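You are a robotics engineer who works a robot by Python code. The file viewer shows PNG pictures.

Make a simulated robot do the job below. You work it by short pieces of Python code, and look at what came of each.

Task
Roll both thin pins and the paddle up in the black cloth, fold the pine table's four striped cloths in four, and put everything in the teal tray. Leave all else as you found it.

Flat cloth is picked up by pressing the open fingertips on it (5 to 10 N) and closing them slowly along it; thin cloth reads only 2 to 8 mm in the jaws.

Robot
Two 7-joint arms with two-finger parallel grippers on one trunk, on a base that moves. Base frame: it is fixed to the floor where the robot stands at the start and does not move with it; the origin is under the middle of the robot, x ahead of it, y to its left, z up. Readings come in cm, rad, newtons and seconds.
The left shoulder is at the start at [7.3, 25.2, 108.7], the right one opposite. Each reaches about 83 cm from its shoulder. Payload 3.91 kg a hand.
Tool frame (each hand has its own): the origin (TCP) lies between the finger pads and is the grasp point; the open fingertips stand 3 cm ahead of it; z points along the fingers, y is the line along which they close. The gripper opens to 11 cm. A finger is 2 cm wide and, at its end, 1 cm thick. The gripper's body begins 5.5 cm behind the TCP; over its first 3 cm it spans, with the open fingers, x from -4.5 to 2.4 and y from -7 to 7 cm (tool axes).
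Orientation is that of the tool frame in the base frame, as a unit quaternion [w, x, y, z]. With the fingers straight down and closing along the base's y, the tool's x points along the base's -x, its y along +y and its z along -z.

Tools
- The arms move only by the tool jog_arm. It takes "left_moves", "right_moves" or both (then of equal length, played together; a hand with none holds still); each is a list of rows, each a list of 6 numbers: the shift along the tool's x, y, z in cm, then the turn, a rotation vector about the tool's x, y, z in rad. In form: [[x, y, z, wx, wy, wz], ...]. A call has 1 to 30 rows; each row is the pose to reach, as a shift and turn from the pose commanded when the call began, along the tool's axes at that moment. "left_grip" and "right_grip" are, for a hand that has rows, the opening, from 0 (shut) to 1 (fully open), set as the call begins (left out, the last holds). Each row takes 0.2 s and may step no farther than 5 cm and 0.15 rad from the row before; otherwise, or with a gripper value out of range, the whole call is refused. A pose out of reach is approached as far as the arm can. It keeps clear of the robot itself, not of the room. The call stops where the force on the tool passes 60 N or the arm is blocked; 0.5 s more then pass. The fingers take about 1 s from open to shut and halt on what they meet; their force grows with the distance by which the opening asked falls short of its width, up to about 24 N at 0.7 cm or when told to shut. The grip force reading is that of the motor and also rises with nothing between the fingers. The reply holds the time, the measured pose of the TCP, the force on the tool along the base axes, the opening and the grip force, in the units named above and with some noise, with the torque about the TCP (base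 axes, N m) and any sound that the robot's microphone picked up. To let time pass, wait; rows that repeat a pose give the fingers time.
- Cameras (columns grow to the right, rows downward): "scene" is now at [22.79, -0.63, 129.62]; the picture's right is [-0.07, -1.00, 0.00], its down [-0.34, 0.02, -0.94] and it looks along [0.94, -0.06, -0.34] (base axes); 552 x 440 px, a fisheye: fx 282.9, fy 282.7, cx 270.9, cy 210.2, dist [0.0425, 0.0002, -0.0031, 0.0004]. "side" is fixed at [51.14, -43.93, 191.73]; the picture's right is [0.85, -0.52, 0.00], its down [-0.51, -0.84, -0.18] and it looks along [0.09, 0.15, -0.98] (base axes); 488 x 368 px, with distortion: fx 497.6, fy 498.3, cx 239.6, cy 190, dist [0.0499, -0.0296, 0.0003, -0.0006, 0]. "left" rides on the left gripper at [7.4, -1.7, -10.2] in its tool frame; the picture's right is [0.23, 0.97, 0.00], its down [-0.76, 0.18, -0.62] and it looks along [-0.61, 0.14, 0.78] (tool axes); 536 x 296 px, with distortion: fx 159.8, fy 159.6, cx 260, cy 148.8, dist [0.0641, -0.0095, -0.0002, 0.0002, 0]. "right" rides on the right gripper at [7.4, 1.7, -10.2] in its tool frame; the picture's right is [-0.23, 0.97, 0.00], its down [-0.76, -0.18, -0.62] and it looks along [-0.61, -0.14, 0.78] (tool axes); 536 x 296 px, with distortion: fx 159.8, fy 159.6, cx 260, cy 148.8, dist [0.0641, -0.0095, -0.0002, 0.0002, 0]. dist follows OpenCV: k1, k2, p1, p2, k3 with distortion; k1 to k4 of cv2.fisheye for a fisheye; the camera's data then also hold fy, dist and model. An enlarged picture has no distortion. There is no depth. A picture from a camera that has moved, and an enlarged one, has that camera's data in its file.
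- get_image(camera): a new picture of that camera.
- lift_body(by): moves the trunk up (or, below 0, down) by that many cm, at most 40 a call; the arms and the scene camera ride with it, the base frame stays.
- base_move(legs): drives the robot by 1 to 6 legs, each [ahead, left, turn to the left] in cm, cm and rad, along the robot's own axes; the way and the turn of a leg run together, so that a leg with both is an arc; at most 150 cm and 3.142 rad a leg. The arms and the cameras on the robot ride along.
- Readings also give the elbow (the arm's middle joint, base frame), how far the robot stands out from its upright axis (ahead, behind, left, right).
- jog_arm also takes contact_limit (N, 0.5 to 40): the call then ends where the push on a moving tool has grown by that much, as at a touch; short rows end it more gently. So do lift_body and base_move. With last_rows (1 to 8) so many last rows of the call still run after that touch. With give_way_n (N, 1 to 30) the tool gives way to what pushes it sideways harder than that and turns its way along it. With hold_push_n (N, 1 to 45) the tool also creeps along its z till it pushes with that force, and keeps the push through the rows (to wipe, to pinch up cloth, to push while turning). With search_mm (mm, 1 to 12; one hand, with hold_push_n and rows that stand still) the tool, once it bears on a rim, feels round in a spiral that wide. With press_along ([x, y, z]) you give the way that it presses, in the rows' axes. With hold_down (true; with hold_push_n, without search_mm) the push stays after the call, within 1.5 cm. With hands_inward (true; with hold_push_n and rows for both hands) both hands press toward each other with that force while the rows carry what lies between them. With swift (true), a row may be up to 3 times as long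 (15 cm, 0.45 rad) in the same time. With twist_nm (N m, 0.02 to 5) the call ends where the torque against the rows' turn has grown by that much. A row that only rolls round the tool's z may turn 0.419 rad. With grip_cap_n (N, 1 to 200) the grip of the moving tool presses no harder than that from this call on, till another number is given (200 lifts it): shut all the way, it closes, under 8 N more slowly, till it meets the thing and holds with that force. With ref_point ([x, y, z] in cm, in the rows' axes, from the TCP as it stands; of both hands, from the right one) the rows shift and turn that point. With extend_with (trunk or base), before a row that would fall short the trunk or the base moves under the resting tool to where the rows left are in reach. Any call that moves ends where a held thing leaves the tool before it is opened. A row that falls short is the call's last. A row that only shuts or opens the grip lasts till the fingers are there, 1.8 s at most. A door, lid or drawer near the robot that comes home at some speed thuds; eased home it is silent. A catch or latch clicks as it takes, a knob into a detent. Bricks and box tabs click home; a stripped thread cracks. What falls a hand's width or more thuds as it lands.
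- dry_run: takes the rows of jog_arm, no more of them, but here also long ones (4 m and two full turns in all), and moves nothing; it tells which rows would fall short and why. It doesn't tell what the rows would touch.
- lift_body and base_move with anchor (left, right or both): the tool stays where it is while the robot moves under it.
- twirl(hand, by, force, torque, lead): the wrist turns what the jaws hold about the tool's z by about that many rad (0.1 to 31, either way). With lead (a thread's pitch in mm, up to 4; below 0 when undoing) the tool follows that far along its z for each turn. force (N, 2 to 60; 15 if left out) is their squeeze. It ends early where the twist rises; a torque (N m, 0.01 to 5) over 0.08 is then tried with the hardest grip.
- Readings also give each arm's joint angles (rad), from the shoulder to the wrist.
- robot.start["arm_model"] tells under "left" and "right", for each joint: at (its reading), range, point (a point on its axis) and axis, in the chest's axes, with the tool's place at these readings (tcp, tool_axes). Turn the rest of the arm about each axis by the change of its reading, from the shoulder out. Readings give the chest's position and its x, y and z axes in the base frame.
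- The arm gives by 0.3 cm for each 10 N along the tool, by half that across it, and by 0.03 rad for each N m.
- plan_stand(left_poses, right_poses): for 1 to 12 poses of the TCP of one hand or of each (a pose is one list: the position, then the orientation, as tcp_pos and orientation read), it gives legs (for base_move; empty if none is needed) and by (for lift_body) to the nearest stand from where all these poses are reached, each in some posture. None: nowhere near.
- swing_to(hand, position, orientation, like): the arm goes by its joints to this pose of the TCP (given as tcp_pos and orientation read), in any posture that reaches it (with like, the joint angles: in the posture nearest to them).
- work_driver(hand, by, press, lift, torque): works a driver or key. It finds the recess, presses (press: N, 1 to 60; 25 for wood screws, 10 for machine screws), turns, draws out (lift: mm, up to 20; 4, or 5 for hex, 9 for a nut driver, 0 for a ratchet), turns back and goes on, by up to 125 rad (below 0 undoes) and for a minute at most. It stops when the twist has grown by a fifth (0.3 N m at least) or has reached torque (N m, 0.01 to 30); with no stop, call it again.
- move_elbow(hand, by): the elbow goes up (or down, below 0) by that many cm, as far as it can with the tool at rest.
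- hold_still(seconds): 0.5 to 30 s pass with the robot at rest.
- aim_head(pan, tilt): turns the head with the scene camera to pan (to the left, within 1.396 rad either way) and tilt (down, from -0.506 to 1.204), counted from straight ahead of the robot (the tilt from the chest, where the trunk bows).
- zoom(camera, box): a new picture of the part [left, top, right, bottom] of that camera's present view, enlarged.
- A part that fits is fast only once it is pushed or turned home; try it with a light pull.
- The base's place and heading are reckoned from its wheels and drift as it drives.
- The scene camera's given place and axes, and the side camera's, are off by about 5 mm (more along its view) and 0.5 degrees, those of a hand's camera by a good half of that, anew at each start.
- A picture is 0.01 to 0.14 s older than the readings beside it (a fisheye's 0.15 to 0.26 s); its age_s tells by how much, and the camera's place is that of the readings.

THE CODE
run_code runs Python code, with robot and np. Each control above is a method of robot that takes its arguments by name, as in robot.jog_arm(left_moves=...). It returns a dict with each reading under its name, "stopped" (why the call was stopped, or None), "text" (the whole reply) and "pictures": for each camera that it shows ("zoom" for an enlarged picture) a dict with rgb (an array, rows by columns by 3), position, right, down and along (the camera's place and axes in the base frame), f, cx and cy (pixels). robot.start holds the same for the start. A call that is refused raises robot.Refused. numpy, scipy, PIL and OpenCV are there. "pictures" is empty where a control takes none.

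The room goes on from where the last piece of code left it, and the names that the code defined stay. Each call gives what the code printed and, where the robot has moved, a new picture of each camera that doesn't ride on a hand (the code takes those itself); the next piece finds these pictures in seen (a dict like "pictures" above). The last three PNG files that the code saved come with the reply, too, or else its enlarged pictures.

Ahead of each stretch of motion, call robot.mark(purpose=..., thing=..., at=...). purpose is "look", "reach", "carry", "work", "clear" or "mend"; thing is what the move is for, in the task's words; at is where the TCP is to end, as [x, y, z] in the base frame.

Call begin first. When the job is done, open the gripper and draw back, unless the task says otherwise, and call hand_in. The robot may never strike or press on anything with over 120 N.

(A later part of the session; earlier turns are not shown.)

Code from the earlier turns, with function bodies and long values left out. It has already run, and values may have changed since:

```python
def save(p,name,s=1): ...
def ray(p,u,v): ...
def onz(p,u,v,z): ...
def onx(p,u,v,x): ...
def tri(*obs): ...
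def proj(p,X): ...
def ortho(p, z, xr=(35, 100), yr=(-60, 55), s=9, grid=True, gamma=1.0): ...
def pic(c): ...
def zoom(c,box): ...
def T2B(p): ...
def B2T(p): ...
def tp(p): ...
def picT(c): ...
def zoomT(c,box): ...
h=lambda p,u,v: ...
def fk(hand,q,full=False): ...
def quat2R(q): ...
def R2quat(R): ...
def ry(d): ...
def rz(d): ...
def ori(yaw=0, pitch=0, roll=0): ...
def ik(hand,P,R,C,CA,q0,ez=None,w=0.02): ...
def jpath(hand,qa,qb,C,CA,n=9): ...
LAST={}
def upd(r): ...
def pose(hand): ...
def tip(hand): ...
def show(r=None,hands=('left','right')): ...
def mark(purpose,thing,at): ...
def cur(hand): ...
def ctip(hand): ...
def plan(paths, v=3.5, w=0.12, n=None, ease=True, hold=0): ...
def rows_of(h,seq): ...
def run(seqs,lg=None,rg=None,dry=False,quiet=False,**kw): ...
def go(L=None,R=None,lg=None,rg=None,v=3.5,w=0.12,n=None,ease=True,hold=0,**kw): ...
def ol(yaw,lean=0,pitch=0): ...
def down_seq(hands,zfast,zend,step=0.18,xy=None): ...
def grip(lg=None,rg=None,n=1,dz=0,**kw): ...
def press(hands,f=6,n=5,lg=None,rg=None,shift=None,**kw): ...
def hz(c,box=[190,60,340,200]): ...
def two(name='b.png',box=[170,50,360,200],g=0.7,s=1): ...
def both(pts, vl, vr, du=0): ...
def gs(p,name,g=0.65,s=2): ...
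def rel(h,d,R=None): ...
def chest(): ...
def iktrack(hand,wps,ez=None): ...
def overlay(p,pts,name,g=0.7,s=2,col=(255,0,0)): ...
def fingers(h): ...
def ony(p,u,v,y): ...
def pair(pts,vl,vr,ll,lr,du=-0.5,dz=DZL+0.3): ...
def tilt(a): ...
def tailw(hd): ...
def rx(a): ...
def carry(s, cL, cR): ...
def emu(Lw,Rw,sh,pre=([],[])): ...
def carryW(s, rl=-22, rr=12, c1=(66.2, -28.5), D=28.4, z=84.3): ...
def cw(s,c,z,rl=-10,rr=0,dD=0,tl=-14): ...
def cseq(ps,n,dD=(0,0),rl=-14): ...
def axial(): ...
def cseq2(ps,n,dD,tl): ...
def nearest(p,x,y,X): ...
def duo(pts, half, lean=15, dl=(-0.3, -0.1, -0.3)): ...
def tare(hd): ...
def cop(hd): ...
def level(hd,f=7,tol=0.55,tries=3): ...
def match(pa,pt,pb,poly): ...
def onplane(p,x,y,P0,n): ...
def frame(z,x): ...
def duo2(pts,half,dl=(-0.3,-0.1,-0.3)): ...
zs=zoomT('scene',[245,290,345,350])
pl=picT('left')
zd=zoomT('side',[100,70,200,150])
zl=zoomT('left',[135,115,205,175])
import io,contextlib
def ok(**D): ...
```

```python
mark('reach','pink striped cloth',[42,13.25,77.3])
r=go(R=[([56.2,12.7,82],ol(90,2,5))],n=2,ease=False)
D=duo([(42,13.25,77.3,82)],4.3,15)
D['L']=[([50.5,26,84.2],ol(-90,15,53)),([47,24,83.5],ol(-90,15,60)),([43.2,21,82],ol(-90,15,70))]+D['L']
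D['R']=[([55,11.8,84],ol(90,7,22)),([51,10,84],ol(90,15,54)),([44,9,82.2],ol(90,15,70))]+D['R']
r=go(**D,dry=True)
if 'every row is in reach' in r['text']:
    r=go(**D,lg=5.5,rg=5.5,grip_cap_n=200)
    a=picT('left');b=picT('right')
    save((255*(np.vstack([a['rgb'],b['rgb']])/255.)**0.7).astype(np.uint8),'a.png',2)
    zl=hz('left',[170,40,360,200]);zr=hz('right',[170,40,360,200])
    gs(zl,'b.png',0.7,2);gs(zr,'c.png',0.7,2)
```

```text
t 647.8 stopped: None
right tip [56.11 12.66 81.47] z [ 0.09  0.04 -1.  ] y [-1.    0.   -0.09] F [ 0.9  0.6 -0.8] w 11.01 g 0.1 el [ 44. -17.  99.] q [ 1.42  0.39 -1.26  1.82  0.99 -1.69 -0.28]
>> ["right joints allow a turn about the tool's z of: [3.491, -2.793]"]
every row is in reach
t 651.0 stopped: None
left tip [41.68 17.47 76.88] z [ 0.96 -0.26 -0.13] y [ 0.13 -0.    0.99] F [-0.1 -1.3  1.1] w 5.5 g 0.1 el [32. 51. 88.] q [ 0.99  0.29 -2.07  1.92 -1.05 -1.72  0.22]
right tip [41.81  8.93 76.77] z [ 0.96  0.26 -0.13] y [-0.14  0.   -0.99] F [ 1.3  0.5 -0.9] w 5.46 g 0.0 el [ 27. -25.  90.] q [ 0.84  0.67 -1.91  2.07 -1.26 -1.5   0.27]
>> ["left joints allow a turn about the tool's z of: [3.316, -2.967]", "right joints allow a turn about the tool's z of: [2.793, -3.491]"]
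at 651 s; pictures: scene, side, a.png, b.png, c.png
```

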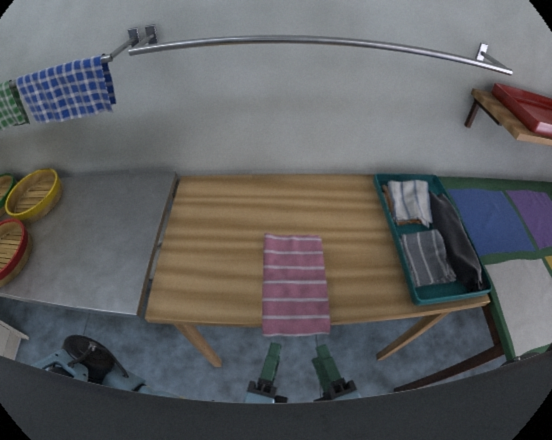

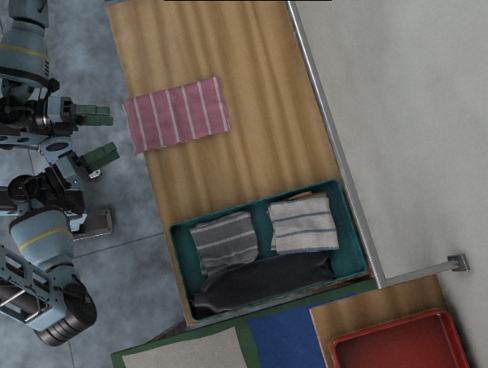

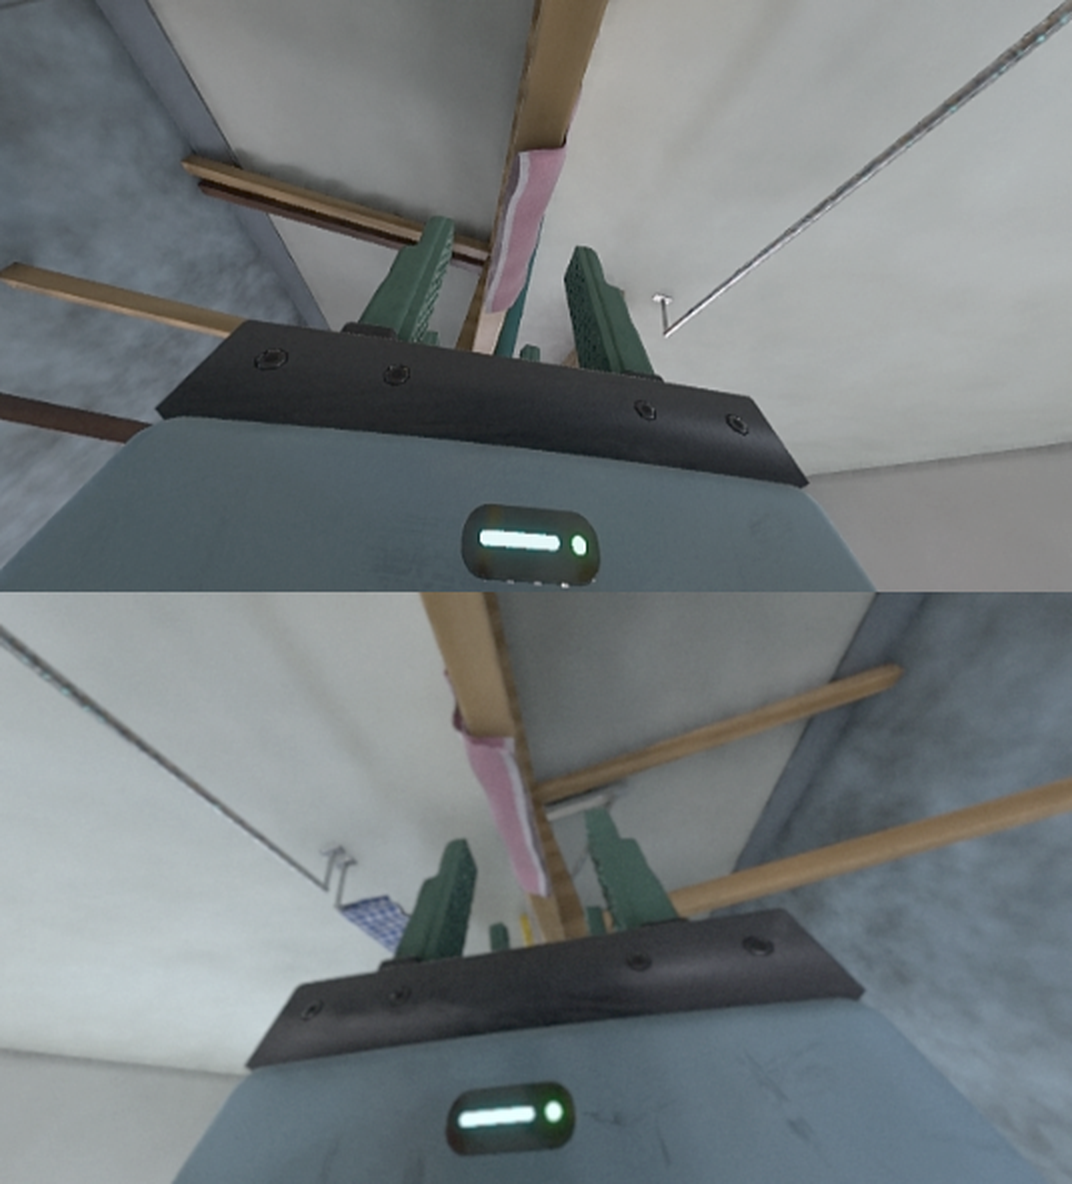

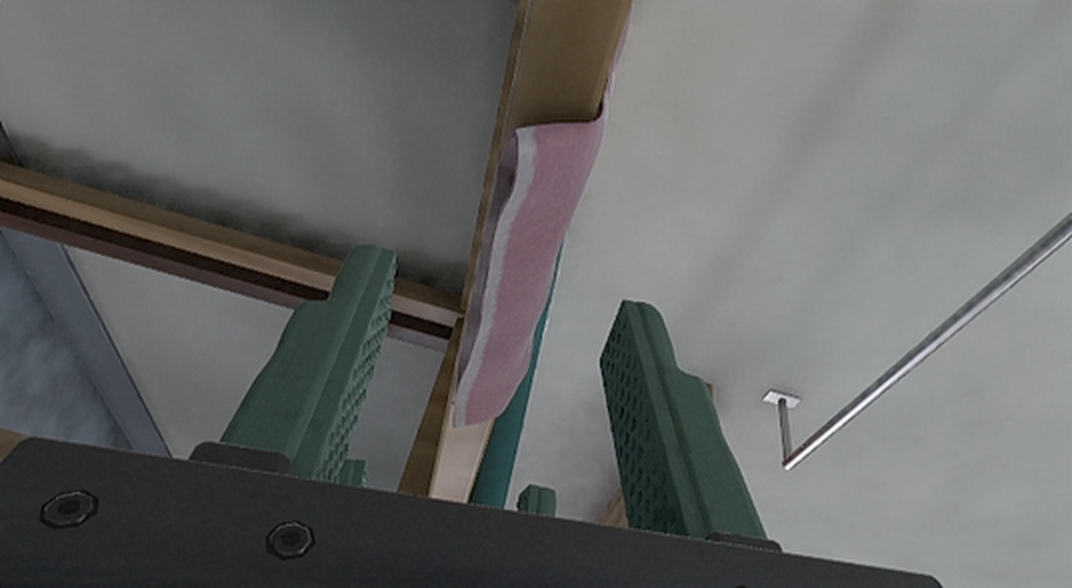

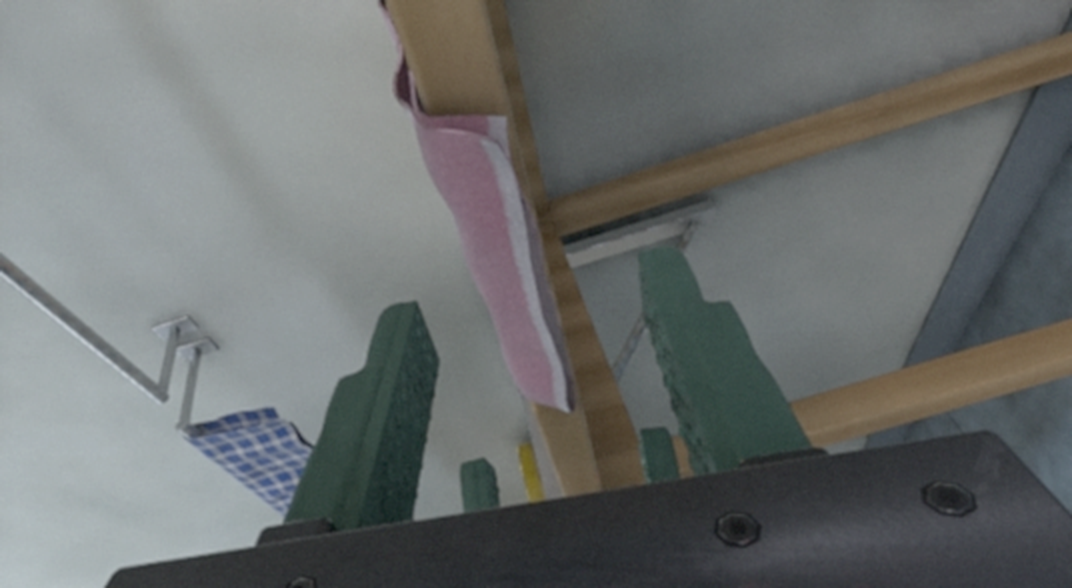

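```python
zl2=hz('left',[230,65,300,165]);zr2=hz('right',[225,62,295,162])
gs(zl2,'a.png',0.6,3);gs(zr2,'b.png',0.6,3)
print(zl2['rgb'].shape,zr2['rgb'].shape)
print('upper R corner',tri(h(zl,466,424),h(zr,487,139)))
print('lower R corner',tri(h(zl,455,428),h(zr,507,116)))
print('fold corner',tri(h(zl,517,129),h(zr,570,410)))
print(zl['position'],zr['position'])
```

```text
(294, 536, 3) (294, 536, 3)
upper R corner (array([45.06,  6.38, 76.38]), [0.01, 0.01])
lower R corner (array([44.99,  5.94, 75.86]), [0.11, 0.11])
fold corner (array([45.66, 19.57, 75.89]), [0.27, 0.27])
[30.64 27.98 76.71] [30.76 -1.54 76.57]
at 651 s; pictures: a.png, b.png
```

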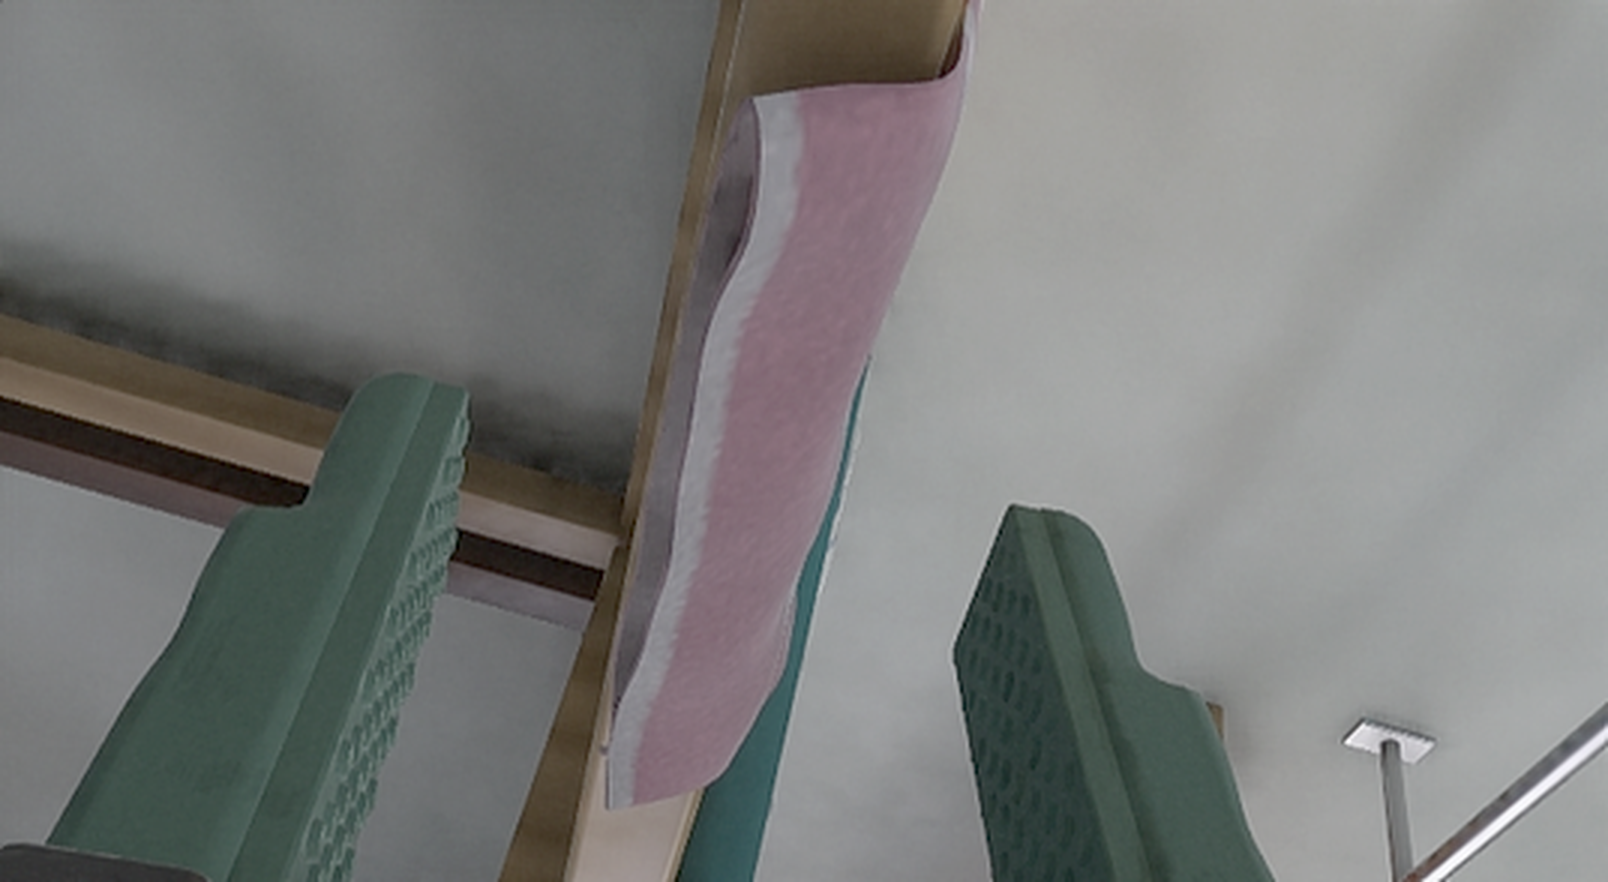

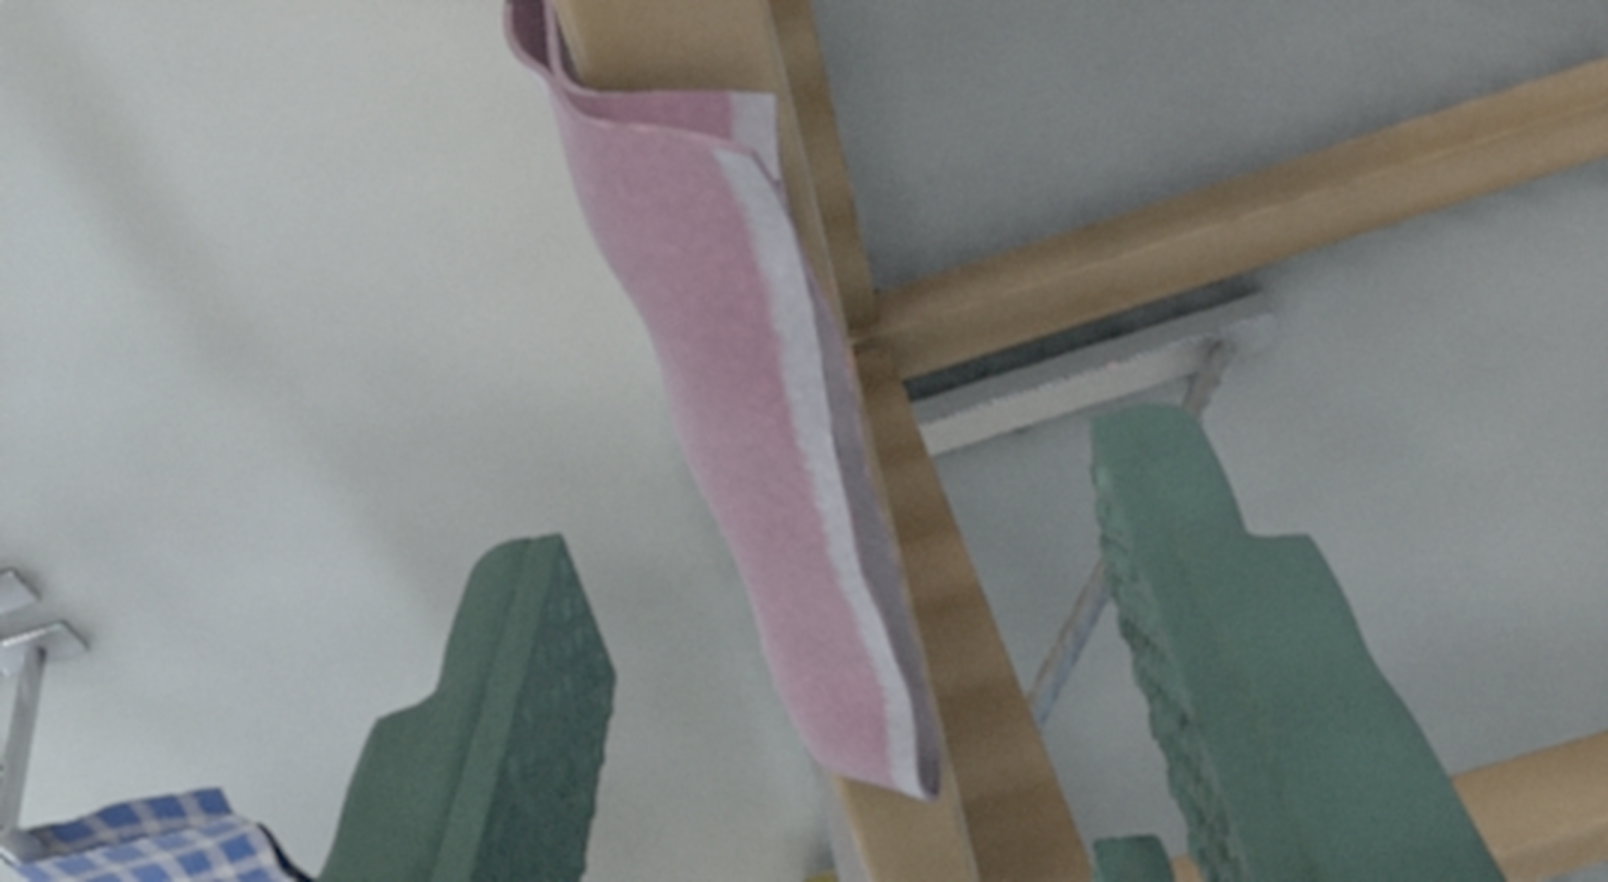

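```python
t3=lambda p,u,v:(p,u/3,v/3)
print('upper R',tri(t3(zl2,608,809),t3(zr2,752,152)))
print('lower R',tri(t3(zl2,600,752),t3(zr2,774,95)))
print('fold',tri(t3(zl2,752,98),t3(zr2,933,799)))
for u in (45.5,46,46.5):
    print('L lower hem',u,[onx(zl2,x/3,y/3,u).round(1) for x,y in ((712,190),(680,310),(655,440),(628,590))])
    print('R lower hem',u,[onx(zr2,x/3,y/3,u).round(1) for x,y in ((800,240),(850,370),(895,540),(925,690))])
print('L table bottom/top',onx(zl2,740/3,10/3,46.8).round(2),onx(zl2,965/3,10/3,46.8).round(2))
print('R table bottom/top',onx(zr2,770/3,10/3,47.1).round(2),onx(zr2,558/3,10/3,47.1).round(2))
sd=zoomT('side',[70,85,170,180]);gs(sd,'a.png',0.7,2)
sc=zoomT('scene',[245,305,345,375]);gs(sc,'b.png',0.7,2)
```

```text
upper R (array([44.76,  6.35, 76.06]), [0.1, 0.1])
lower R (array([45.87,  6.42, 75.62]), [0.12, 0.12])
fold (array([45.57, 19.6 , 75.83]), [0.25, 0.25])
L lower hem 45.5 [array([45.5, 18.4, 75.4]), array([45.5, 16.7, 75.3]), array([45.5, 14.5, 75.3]), array([45.5, 11.3, 75.4])]
R lower hem 45.5 [array([45.5,  8. , 75.9]), array([45.5,  9.9, 75.7]), array([45.5, 13. , 75.6]), array([45.5, 16.5, 75.7])]
L lower hem 46 [array([46. , 18.1, 75.3]), array([46. , 16.3, 75.2]), array([46. , 14. , 75.3]), array([46. , 10.8, 75.4])]
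R lower hem 46 [array([46. ,  8.3, 75.9]), array([46. , 10.3, 75.6]), array([46. , 13.5, 75.6]), array([46. , 17.1, 75.7])]
L lower hem 46.5 [array([46.5, 17.8, 75.3]), array([46.5, 15.9, 75.2]), array([46.5, 13.6, 75.2]), array([46.5, 10.2, 75.3])]
R lower hem 46.5 [array([46.5,  8.6, 75.8]), array([46.5, 10.7, 75.6]), array([46.5, 14. , 75.6]), array([46.5, 17.7, 75.7])]
L table bottom/top [46.8  19.87 75.13] [46.8  20.64 77.56]
R table bottom/top [47.1   6.12 75.48] [47.1   5.4  77.72]
at 651 s; pictures: a.png, b.png
```

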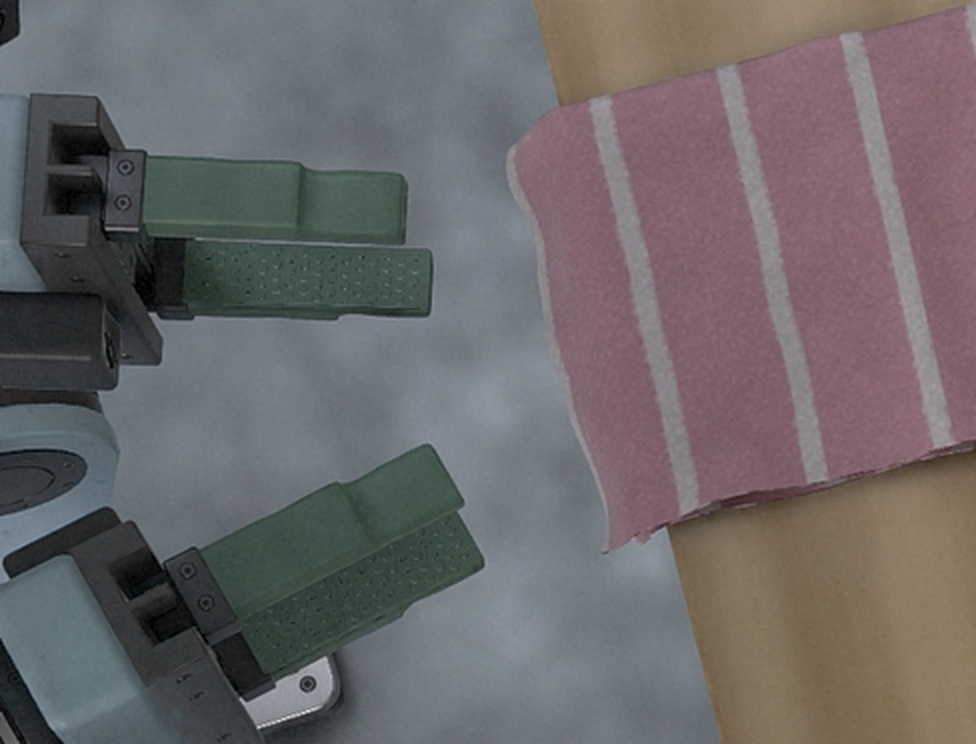

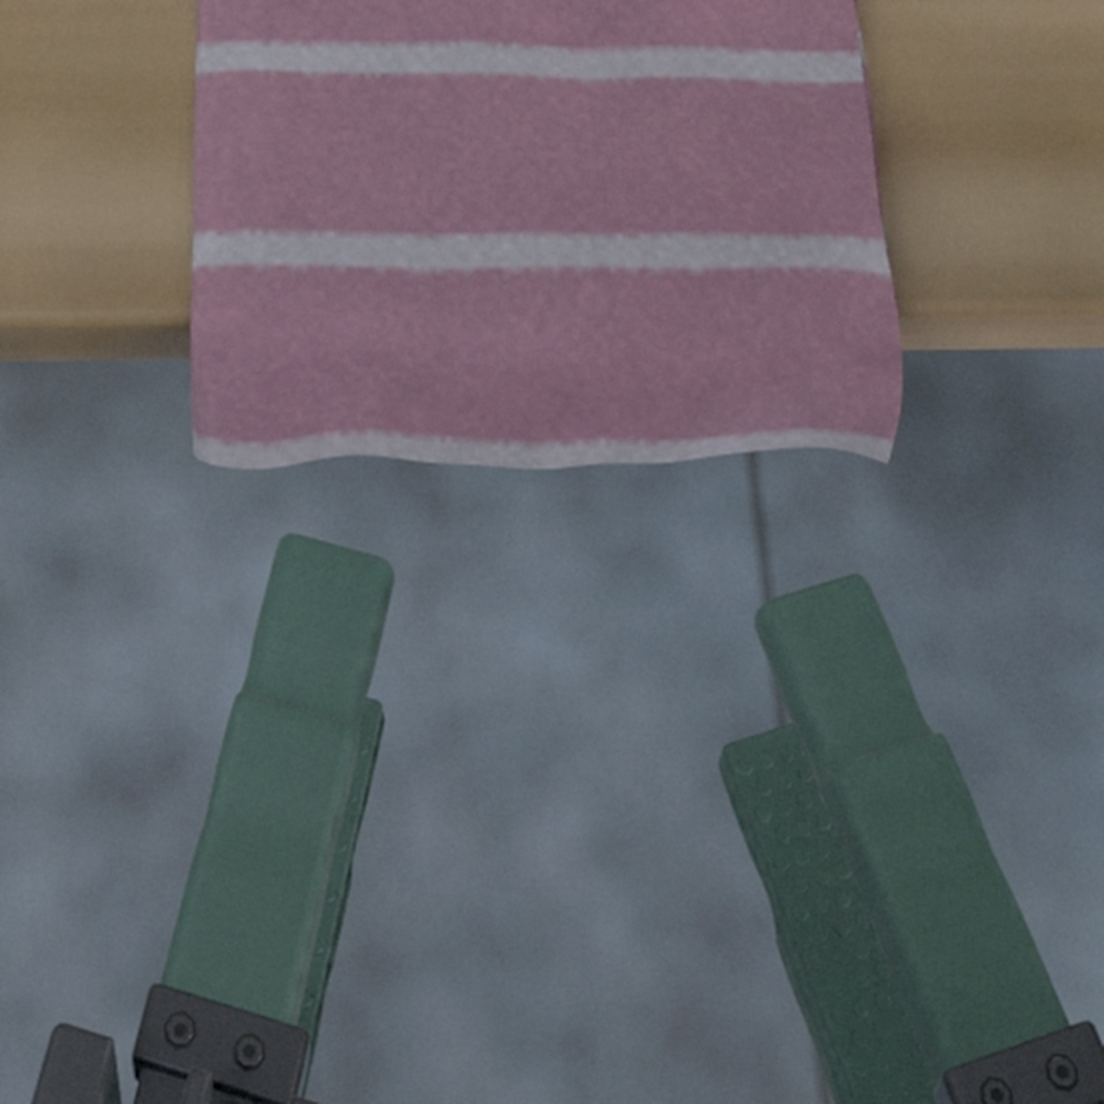

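```python
def fpt(hand,sx,sy,dy=0,dz=0):
    P,R=pose(hand);w=LAST[hand+'_width']
    return P+R@np.array([sx*1.0,sy*(w/2+dy),3+dz])
for hand,pp in (('left',zl),('right',zr)):
    for sy in (1,-1):
        for sx in (1,-1):
            X=fpt(hand,sx,sy)
            print(hand,sx,sy,X.round(2),'sc',(2*proj(sc,X)).round(0),'sd',(2*proj(sd,X)).round(0),'hand',(2*proj(pp,X)).round(0))
print('L upper tip corners',tri(h(sc,281,532),h(sd,405,172)),tri(h(sc,395,563),h(sd,405,242)))
print('R upper tip corners',tri(h(sc,755,608),h(sd,428,443)),tri(h(sc,864,572),h(sd,466,503)))
print('R lower tip inner corner',tri(h(sc,719,750),h(sd,460,510)))
print('upper R hem corner',tri(h(sc,888,462),h(sd,605,553)))
# table edge in side picture
for z in (77.0,77.4): print(z,[onz(sd,x/2,y/2,z).round(2) for x,y in ((535,0),(558,100),(668,530),(722,740))])
# left camera earlier: table bottom front edge
print('pl',pl['position'])
for z in (75.13,): print([onz(pl,x/2,y/2,z).round(2) for x,y in ((268,10),(300,130),(335,270))])
```

```text
left 1 1 [42.31 18.42 79.58] sc [280. 576.] sd [395. 183.] hand [634. 288.]
left -1 1 [41.79 16.49 79.64] sc [390. 607.] sd [393. 246.] hand [609. 353.]
left 1 -1 [41.58 18.44 74.13] sc [279. 696.] sd [417. 248.] hand [413. 240.]
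left -1 -1 [41.06 16.51 74.19] sc [381. 726.] sd [415. 308.] hand [404. 312.]
right 1 1 [41.7   7.97 74.02] sc [828. 690.] sd [499. 560.] hand [623. 241.]
right -1 1 [41.19  9.9  74.1 ] sc [730. 719.] sd [468. 505.] hand [632. 313.]
right 1 -1 [42.44  7.95 79.43] sc [869. 570.] sd [482. 508.] hand [403. 289.]
right -1 -1 [41.93  9.89 79.51] sc [764. 600.] sd [449. 452.] hand [428. 354.]
L upper tip corners (array([42.81, 18.38, 80.33]), [0.03, 0.03]) (array([42.31, 16.35, 80.17]), [0.07, 0.07])
R upper tip corners (array([41.57, 10.12, 80.21]), [0.08, 0.08]) (array([42.2 ,  8.11, 80.  ]), [0.09, 0.09])
R lower tip inner corner (array([40.8 , 10.06, 73.4 ]), [0.02, 0.02])
upper R hem corner (array([45.18,  6.66, 76.1 ]), [0.01, 0.01])
77.0 [array([47.38, 24.11, 77.  ]), array([47.3 , 20.74, 77.  ]), array([47.29,  6.55, 77.  ]), array([47.3 , -0.17, 77.  ])]
77.4 [array([47.43, 23.92, 77.4 ]), array([47.35, 20.57, 77.4 ]), array([47.34,  6.43, 77.4 ]), array([47.34, -0.27, 77.4 ])]
pl [40.9  35.92 89.82]
[array([46.85, 31.44, 75.13]), array([46.86, 27.69, 75.13]), array([46.85, 19.26, 75.13])]
at 651 s; pictures: none, as the robot has not moved
```

```python
Bf={'left':np.array([46.88,75.4]),'right':np.array([47.7,75.75])}
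COR={'left':np.array([0.02,0,0.12]),'right':np.array([0.19,0,0.5])}
VV={'left':17.4,'right':8.9}
def lowf(hand,du,dz,p,w):
    # lower fingertip's face at B+(du,dz)
    c,s=np.cos(np.radians(p)),np.sin(np.radians(p))
    u,z=Bf[hand]+[du,dz]+np.array([c,s])*w/2
    return (np.array([u,VV[hand],z])+COR[hand],ol(-90 if hand=='left' else 90,15,p))
def an(a,n,p):
    c,s=np.cos(np.radians(p)),np.sin(np.radians(p));return (a*s+n*c,-a*c+n*s)
def both(pts): return dict(L=[lowf('left',*x) for x in pts],R=[lowf('right',*x) for x in pts])
def where():
    for hand in('left','right'):
        P,R=pose(hand);w=LAST[hand+'_width'];up=R[:,1]*np.sign(R[2,1])
        X=P+3*R[:,2]-up*w/2;d=X[[0,2]]-Bf[hand];n=up[[0,2]];a=np.array([n[1],-n[0]])
        print(hand,'lower tip rel B',d.round(2),'a',round(d@a,2),'n',round(d@n,2),'v',X[1].round(2))
D=both([(-3.2,-1.5,66,6.5),(*an(1.4,-0.9,55),55,6.5)])
print([x[0].round(1) for x in D['L']],[x[0].round(1) for x in D['R']])
mark('reach','pink striped cloth',(D['L'][-1][0]+D['R'][-1][0])/2)
r=go(**D,dry=True)
if 'every row is in reach' in r['text']:
    r=go(**D,lg=6.5,rg=6.5,v=2.0,contact_limit=8)
    where()
    zl=hz('left',[170,60,360,200]);zr=hz('right',[170,60,360,200])
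    gs(zl,'b.png',0.6,2);gs(zr,'c.png',0.6,2)
```

```text
[array([45. , 17.4, 77. ]), array([49.4, 17.4, 76.6])] [array([46. ,  8.9, 77.7]), array([50.4,  8.9, 77.4])]
every row is in reach
t 655.1 stopped: None
left tip [49.4 17.4 76.6] z [ 0.79 -0.26 -0.55] y [ 0.57 -0.01  0.82] F [ 0.1 -1.1  1. ] w 6.51 g 0.0 el [37. 54. 91.] q [ 1.14  0.39 -1.76  2.09 -0.36 -1.48  0.12]
right tip [50.22  8.9  76.91] z [ 0.79  0.26 -0.56] y [-0.57  0.   -0.82] F [ 1.1  0.6 -1. ] w 6.45 g 0.1 el [ 32. -27.  95.] q [ 1.08  0.74 -1.68  2.25 -0.41 -1.29  0.11]
>> ["left joints allow a turn about the tool's z of: [4.014, -3.491]", "right joints allow a turn about the tool's z of: [4.363, -3.84]"]
left lower tip rel B [ 0.67 -1.48] a 1.39 n -0.83 v 17.43
right lower tip rel B [ 0.67 -1.48] a 1.39 n -0.82 v 8.91
at 655 s; pictures: scene, side, b.png, c.png
```

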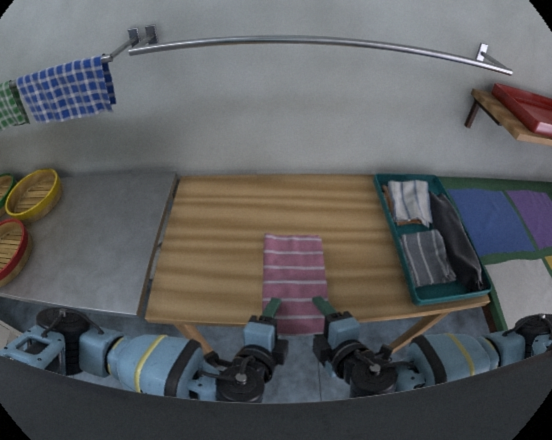

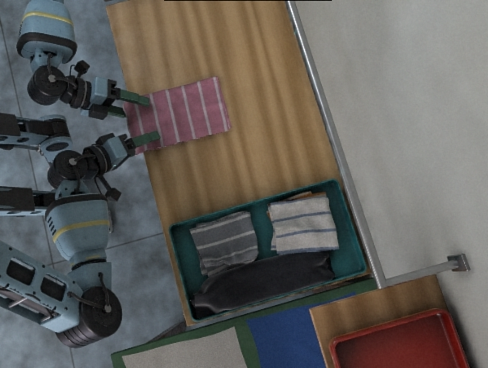

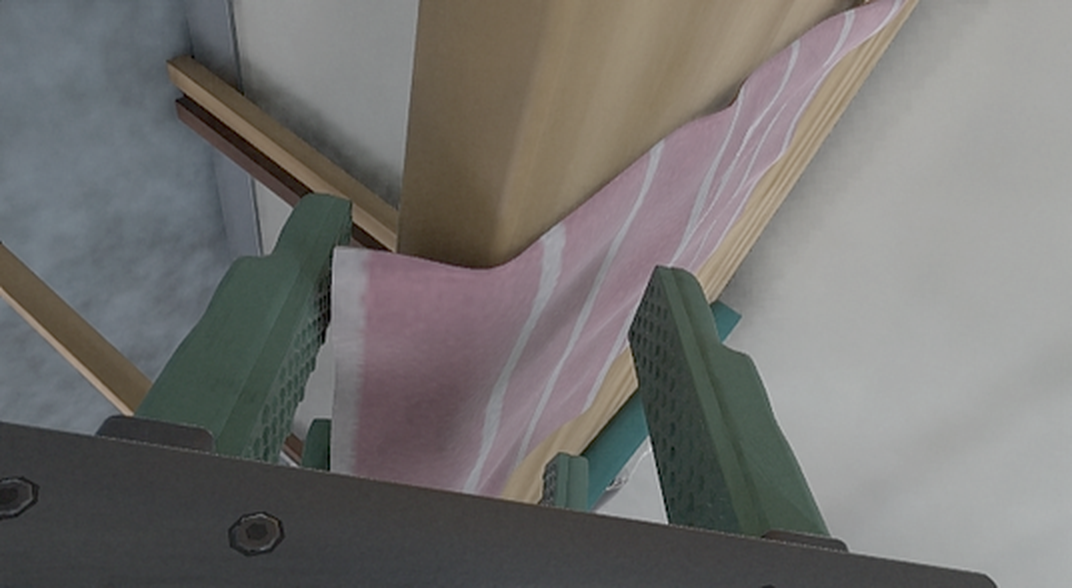

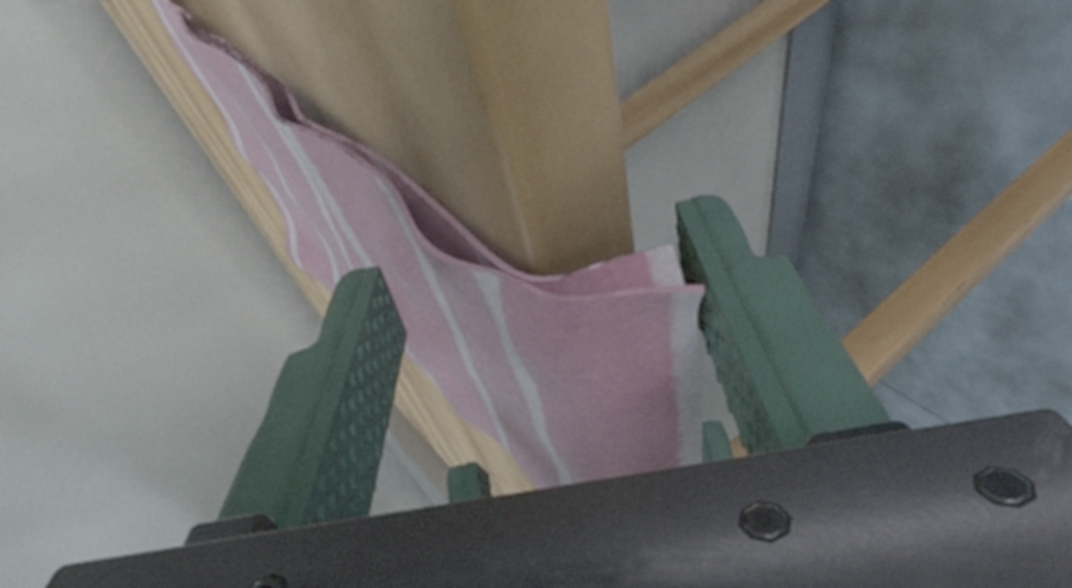

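```python
print('L bottom edge',onx(zl,398/2,250/2,46.88).round(2),'R',onx(zr,633/2,250/2,47.7).round(2))
D=both([(*an(1.25,-0.12,55),55,6.5),(*an(0.4,-0.08,55),55,6.5),(*an(-0.6,-0.05,55),55,6.5),(-0.7,1.0,66,6.5),(-0.65,1.65,80,6.5)])
mark('reach','pink striped cloth',(D['L'][-1][0]+D['R'][-1][0])/2)
r=go(**D,dry=True,v=0.6,w=0.1)
if 'every row is in reach' in r['text']:
    r=go(**D,v=0.6,w=0.1,contact_limit=15)
    where()
    zl=hz('left',[170,60,360,200]);zr=hz('right',[170,60,360,200])
    gs(zl,'b.png',0.6,2);gs(zr,'c.png',0.6,2)
    sc=zoomT('scene',[245,290,345,360]);gs(sc,'a.png',0.7,1.5)
```

```text
L bottom edge [46.88 18.41 75.34] R [47.7   7.89 75.67]
every row is in reach
t 657.9 stopped: None
left tip [46.76 17.37 80.27] z [ 0.95 -0.26 -0.16] y [ 0.16 -0.    0.99] F [ 0.2 -1.5  1.1] w 6.51 g 0.1 el [36. 52. 90.] q [ 1.1   0.33 -1.97  2.02 -0.9  -1.66  0.17]
right tip [47.62  8.89 80.66] z [ 0.95  0.25 -0.16] y [-0.17  0.   -0.99] F [ 1.3  0.6 -1. ] w 6.45 g 0.0 el [ 30. -26.  92.] q [ 0.96  0.71 -1.82  2.19 -1.06 -1.42  0.2 ]
>> ["left joints allow a turn about the tool's z of: [3.491, -3.142]", "right joints allow a turn about the tool's z of: [2.967, -3.665]"]
left lower tip rel B [-0.66  1.66] a -0.92 n 1.53 v 17.38
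right lower tip rel B [-0.63  1.73] a -0.91 n 1.6 v 8.9
at 658 s; pictures: scene, side, b.png, c.png, a.png
```

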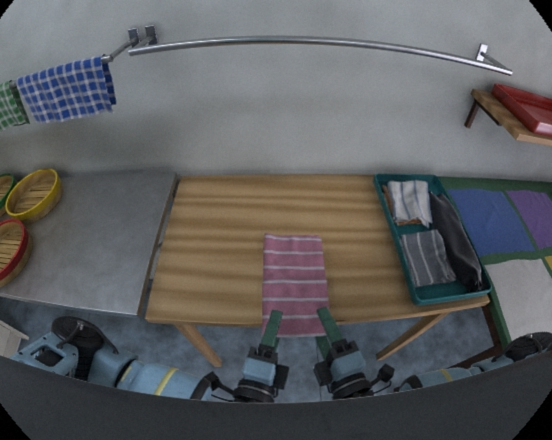

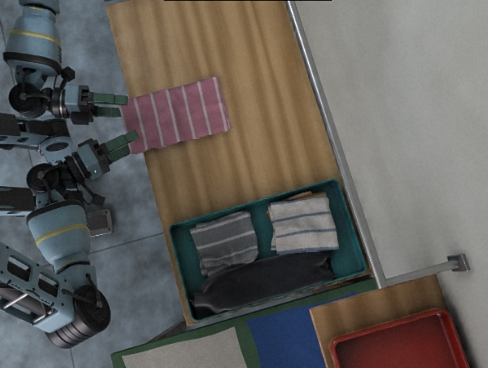

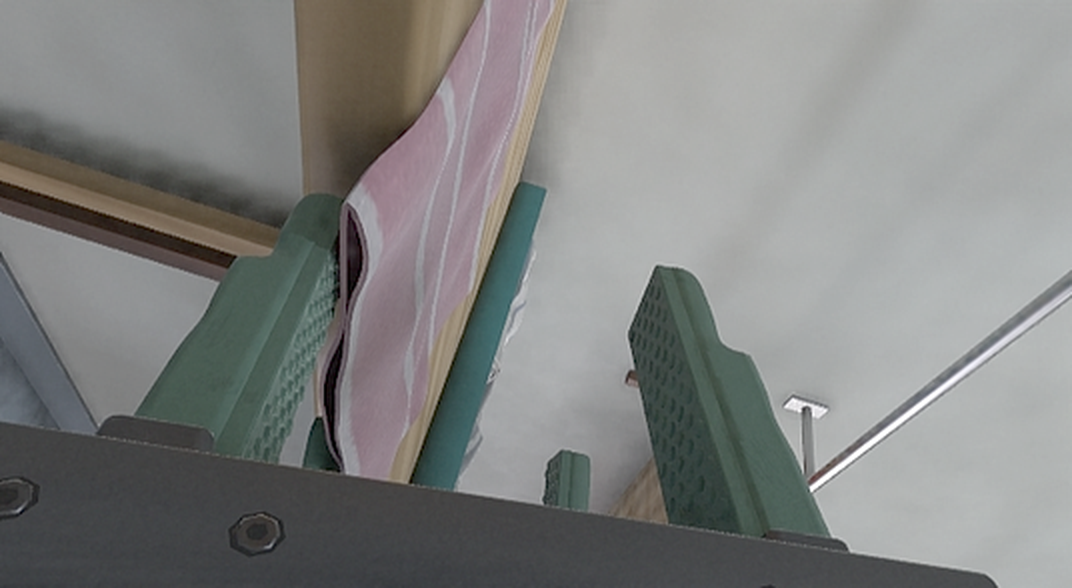

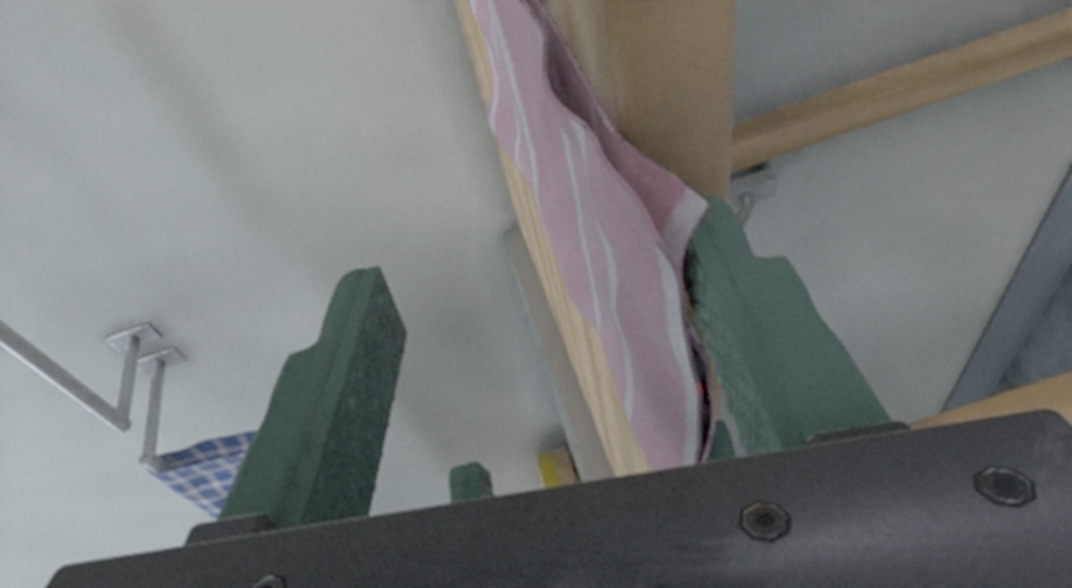

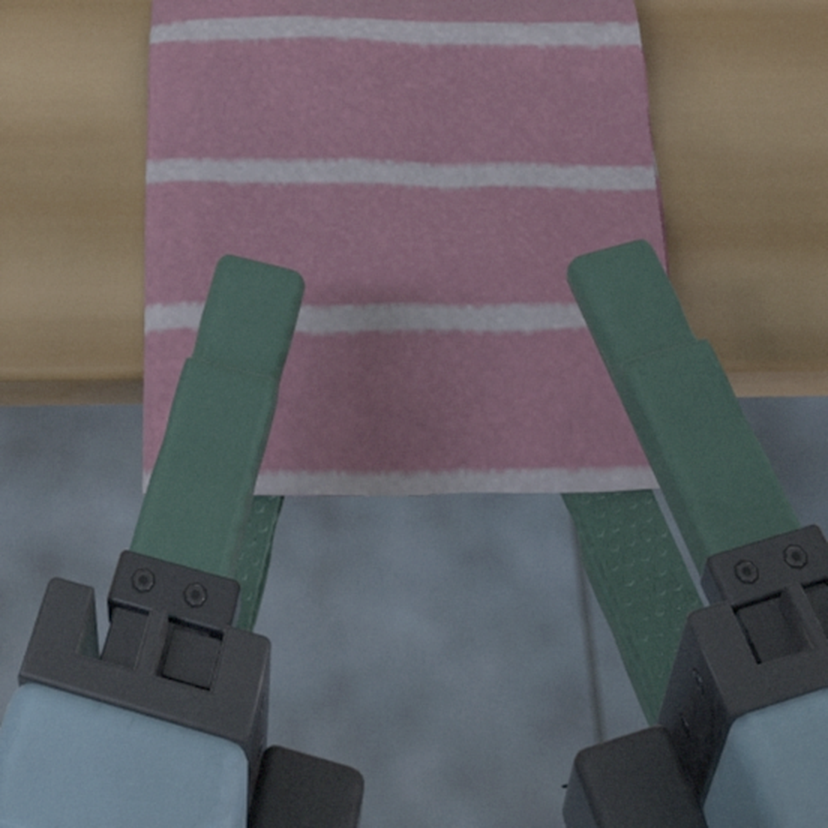

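```python
D=both([(-0.48,3.2,80,0)])
mark('reach','pink striped cloth',(D['L'][-1][0]+D['R'][-1][0])/2)
r=go(**D,lg=0,rg=0,n=2,ease=False,hold=2,grip_cap_n=200)
zl=hz('left',[190,60,340,200]);zr=hz('right',[190,60,340,200])
gs(zl,'b.png',0.6,2);gs(zr,'c.png',0.6,2)
sc=zoomT('scene',[245,290,345,360]);gs(sc,'a.png',0.7,1.5)
```

```text
t 658.8 stopped: None
left tip [46.46 17.44 78.66] z [ 0.95 -0.26 -0.16] y [ 0.16 -0.    0.99] F [ 0.1 -1.4  1.1] w 0.27 g 23.9 el [35. 52. 89.] q [ 1.07  0.33 -1.98  1.97 -0.93 -1.64  0.2 ]
right tip [47.3   8.88 79.02] z [ 0.95  0.25 -0.16] y [-0.17  0.   -0.99] F [ 1.3  0.6 -0.7] w 0.27 g 24.2 el [ 29. -26.  92.] q [ 0.94  0.7  -1.83  2.13 -1.09 -1.41  0.24]
>> ["left joints allow a turn about the tool's z of: [3.665, -3.142]", "right joints allow a turn about the tool's z of: [2.967, -3.665]"]
at 659 s; pictures: scene, side, b.png, c.png, a.png
```

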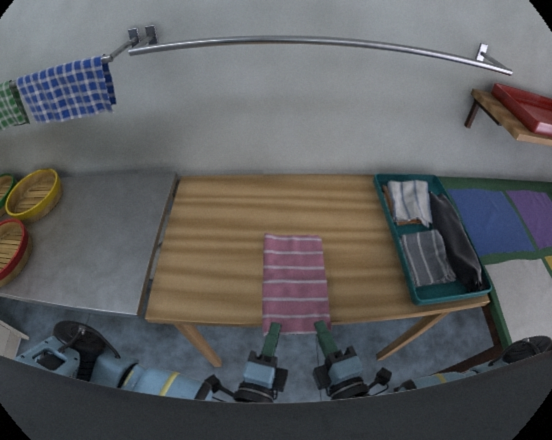

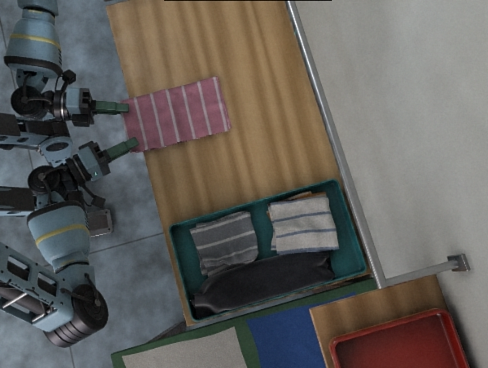

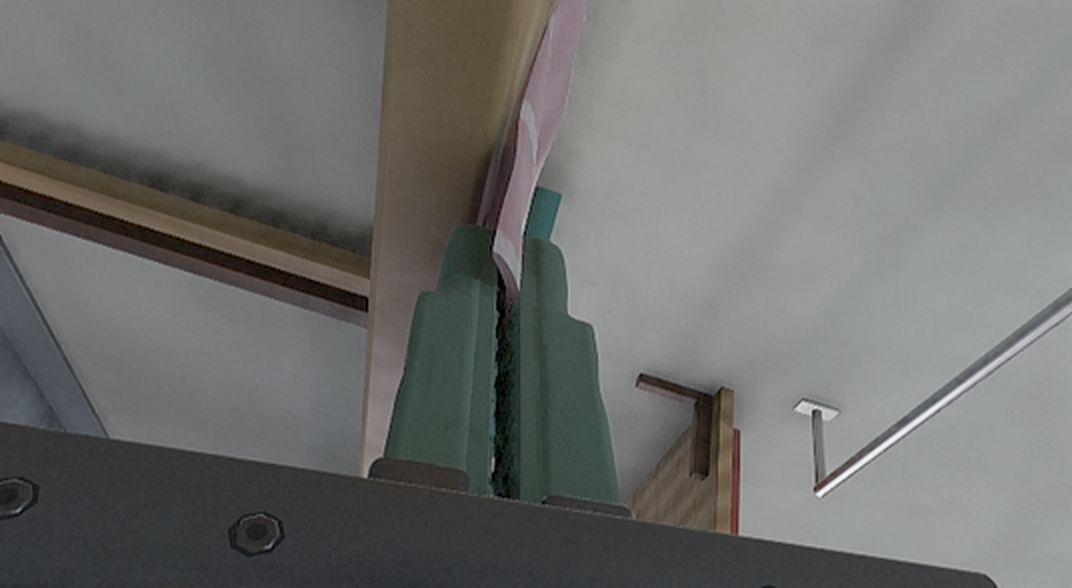

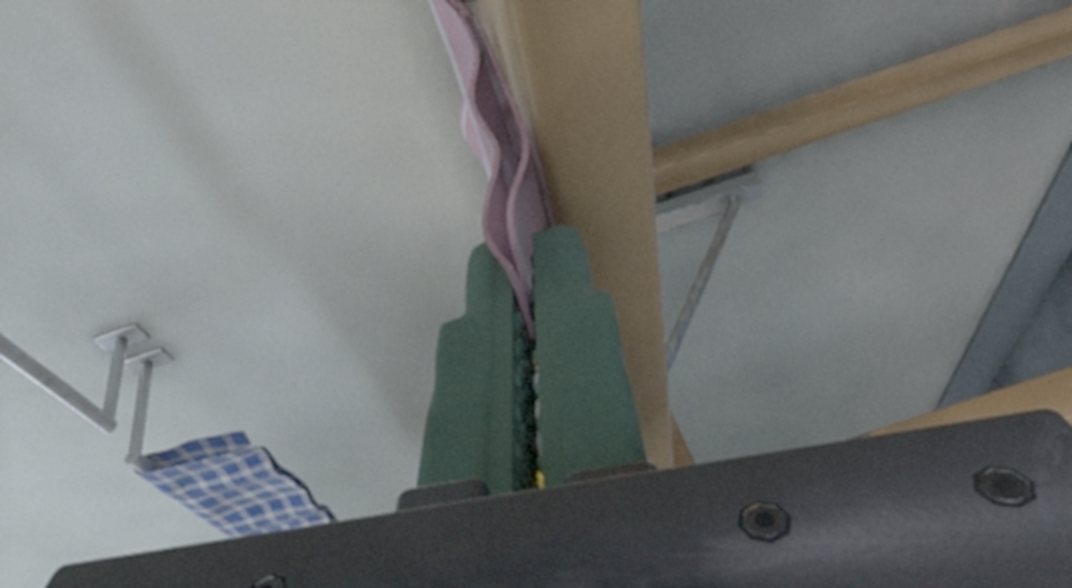

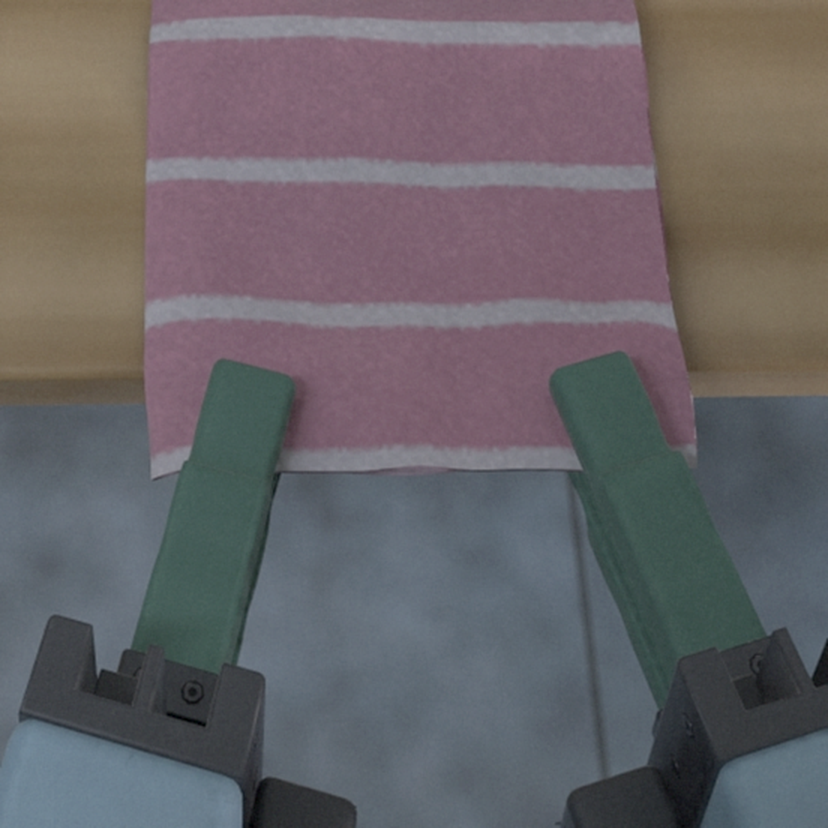

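```python
sd=zoomT('side',[165,190,295,325]);gs(sd,'a.png',0.6,2)
sc=zoomT('scene',[385,215,495,310]);gs(sc,'b.png',0.6,2)
save(ortho(sd,79.2,(46,75),(-37,-8),30,gamma=0.6),'c.png')
DL=(-0.6,0,-0.35)
lift=duo([(52,13.15,83,65),(55,13.15,90,45),(56,13.15,98,28),(55,13.15,106,18)],4.25,15,DL)
print(emu(lift['L'],lift['R'],(0,0)))
lay=duo([(55,-13.35,106,18),(54,-19.7,105,14),(55,-19.7,101,12),(61,-19.7,96,8),(67.5,-19.7,90.5,10),(63,-19.7,89,30),(58.5,-19.7,85.5,44),(56.8,-19.7,81.8,50),(53,-19.7,85,50),(52,-19.7,92,35)],4.25,15,DL)
print(emu(lay['L'],lay['R'],(0,-26.5),(lift['L'],lift['R'])))
```

```text
every row is in reach
right hand would fall short: row 14 (row 14: joint 4 at its end (1 is at the shoulder); short by 5.1 cm and 0.192 rad; the last pose is in reach with the trunk moved by 5.0 cm; with extend_with the robot looks for a place from which the rows are in reach)
at 659 s; pictures: scene, side, a.png, b.png, c.png
```

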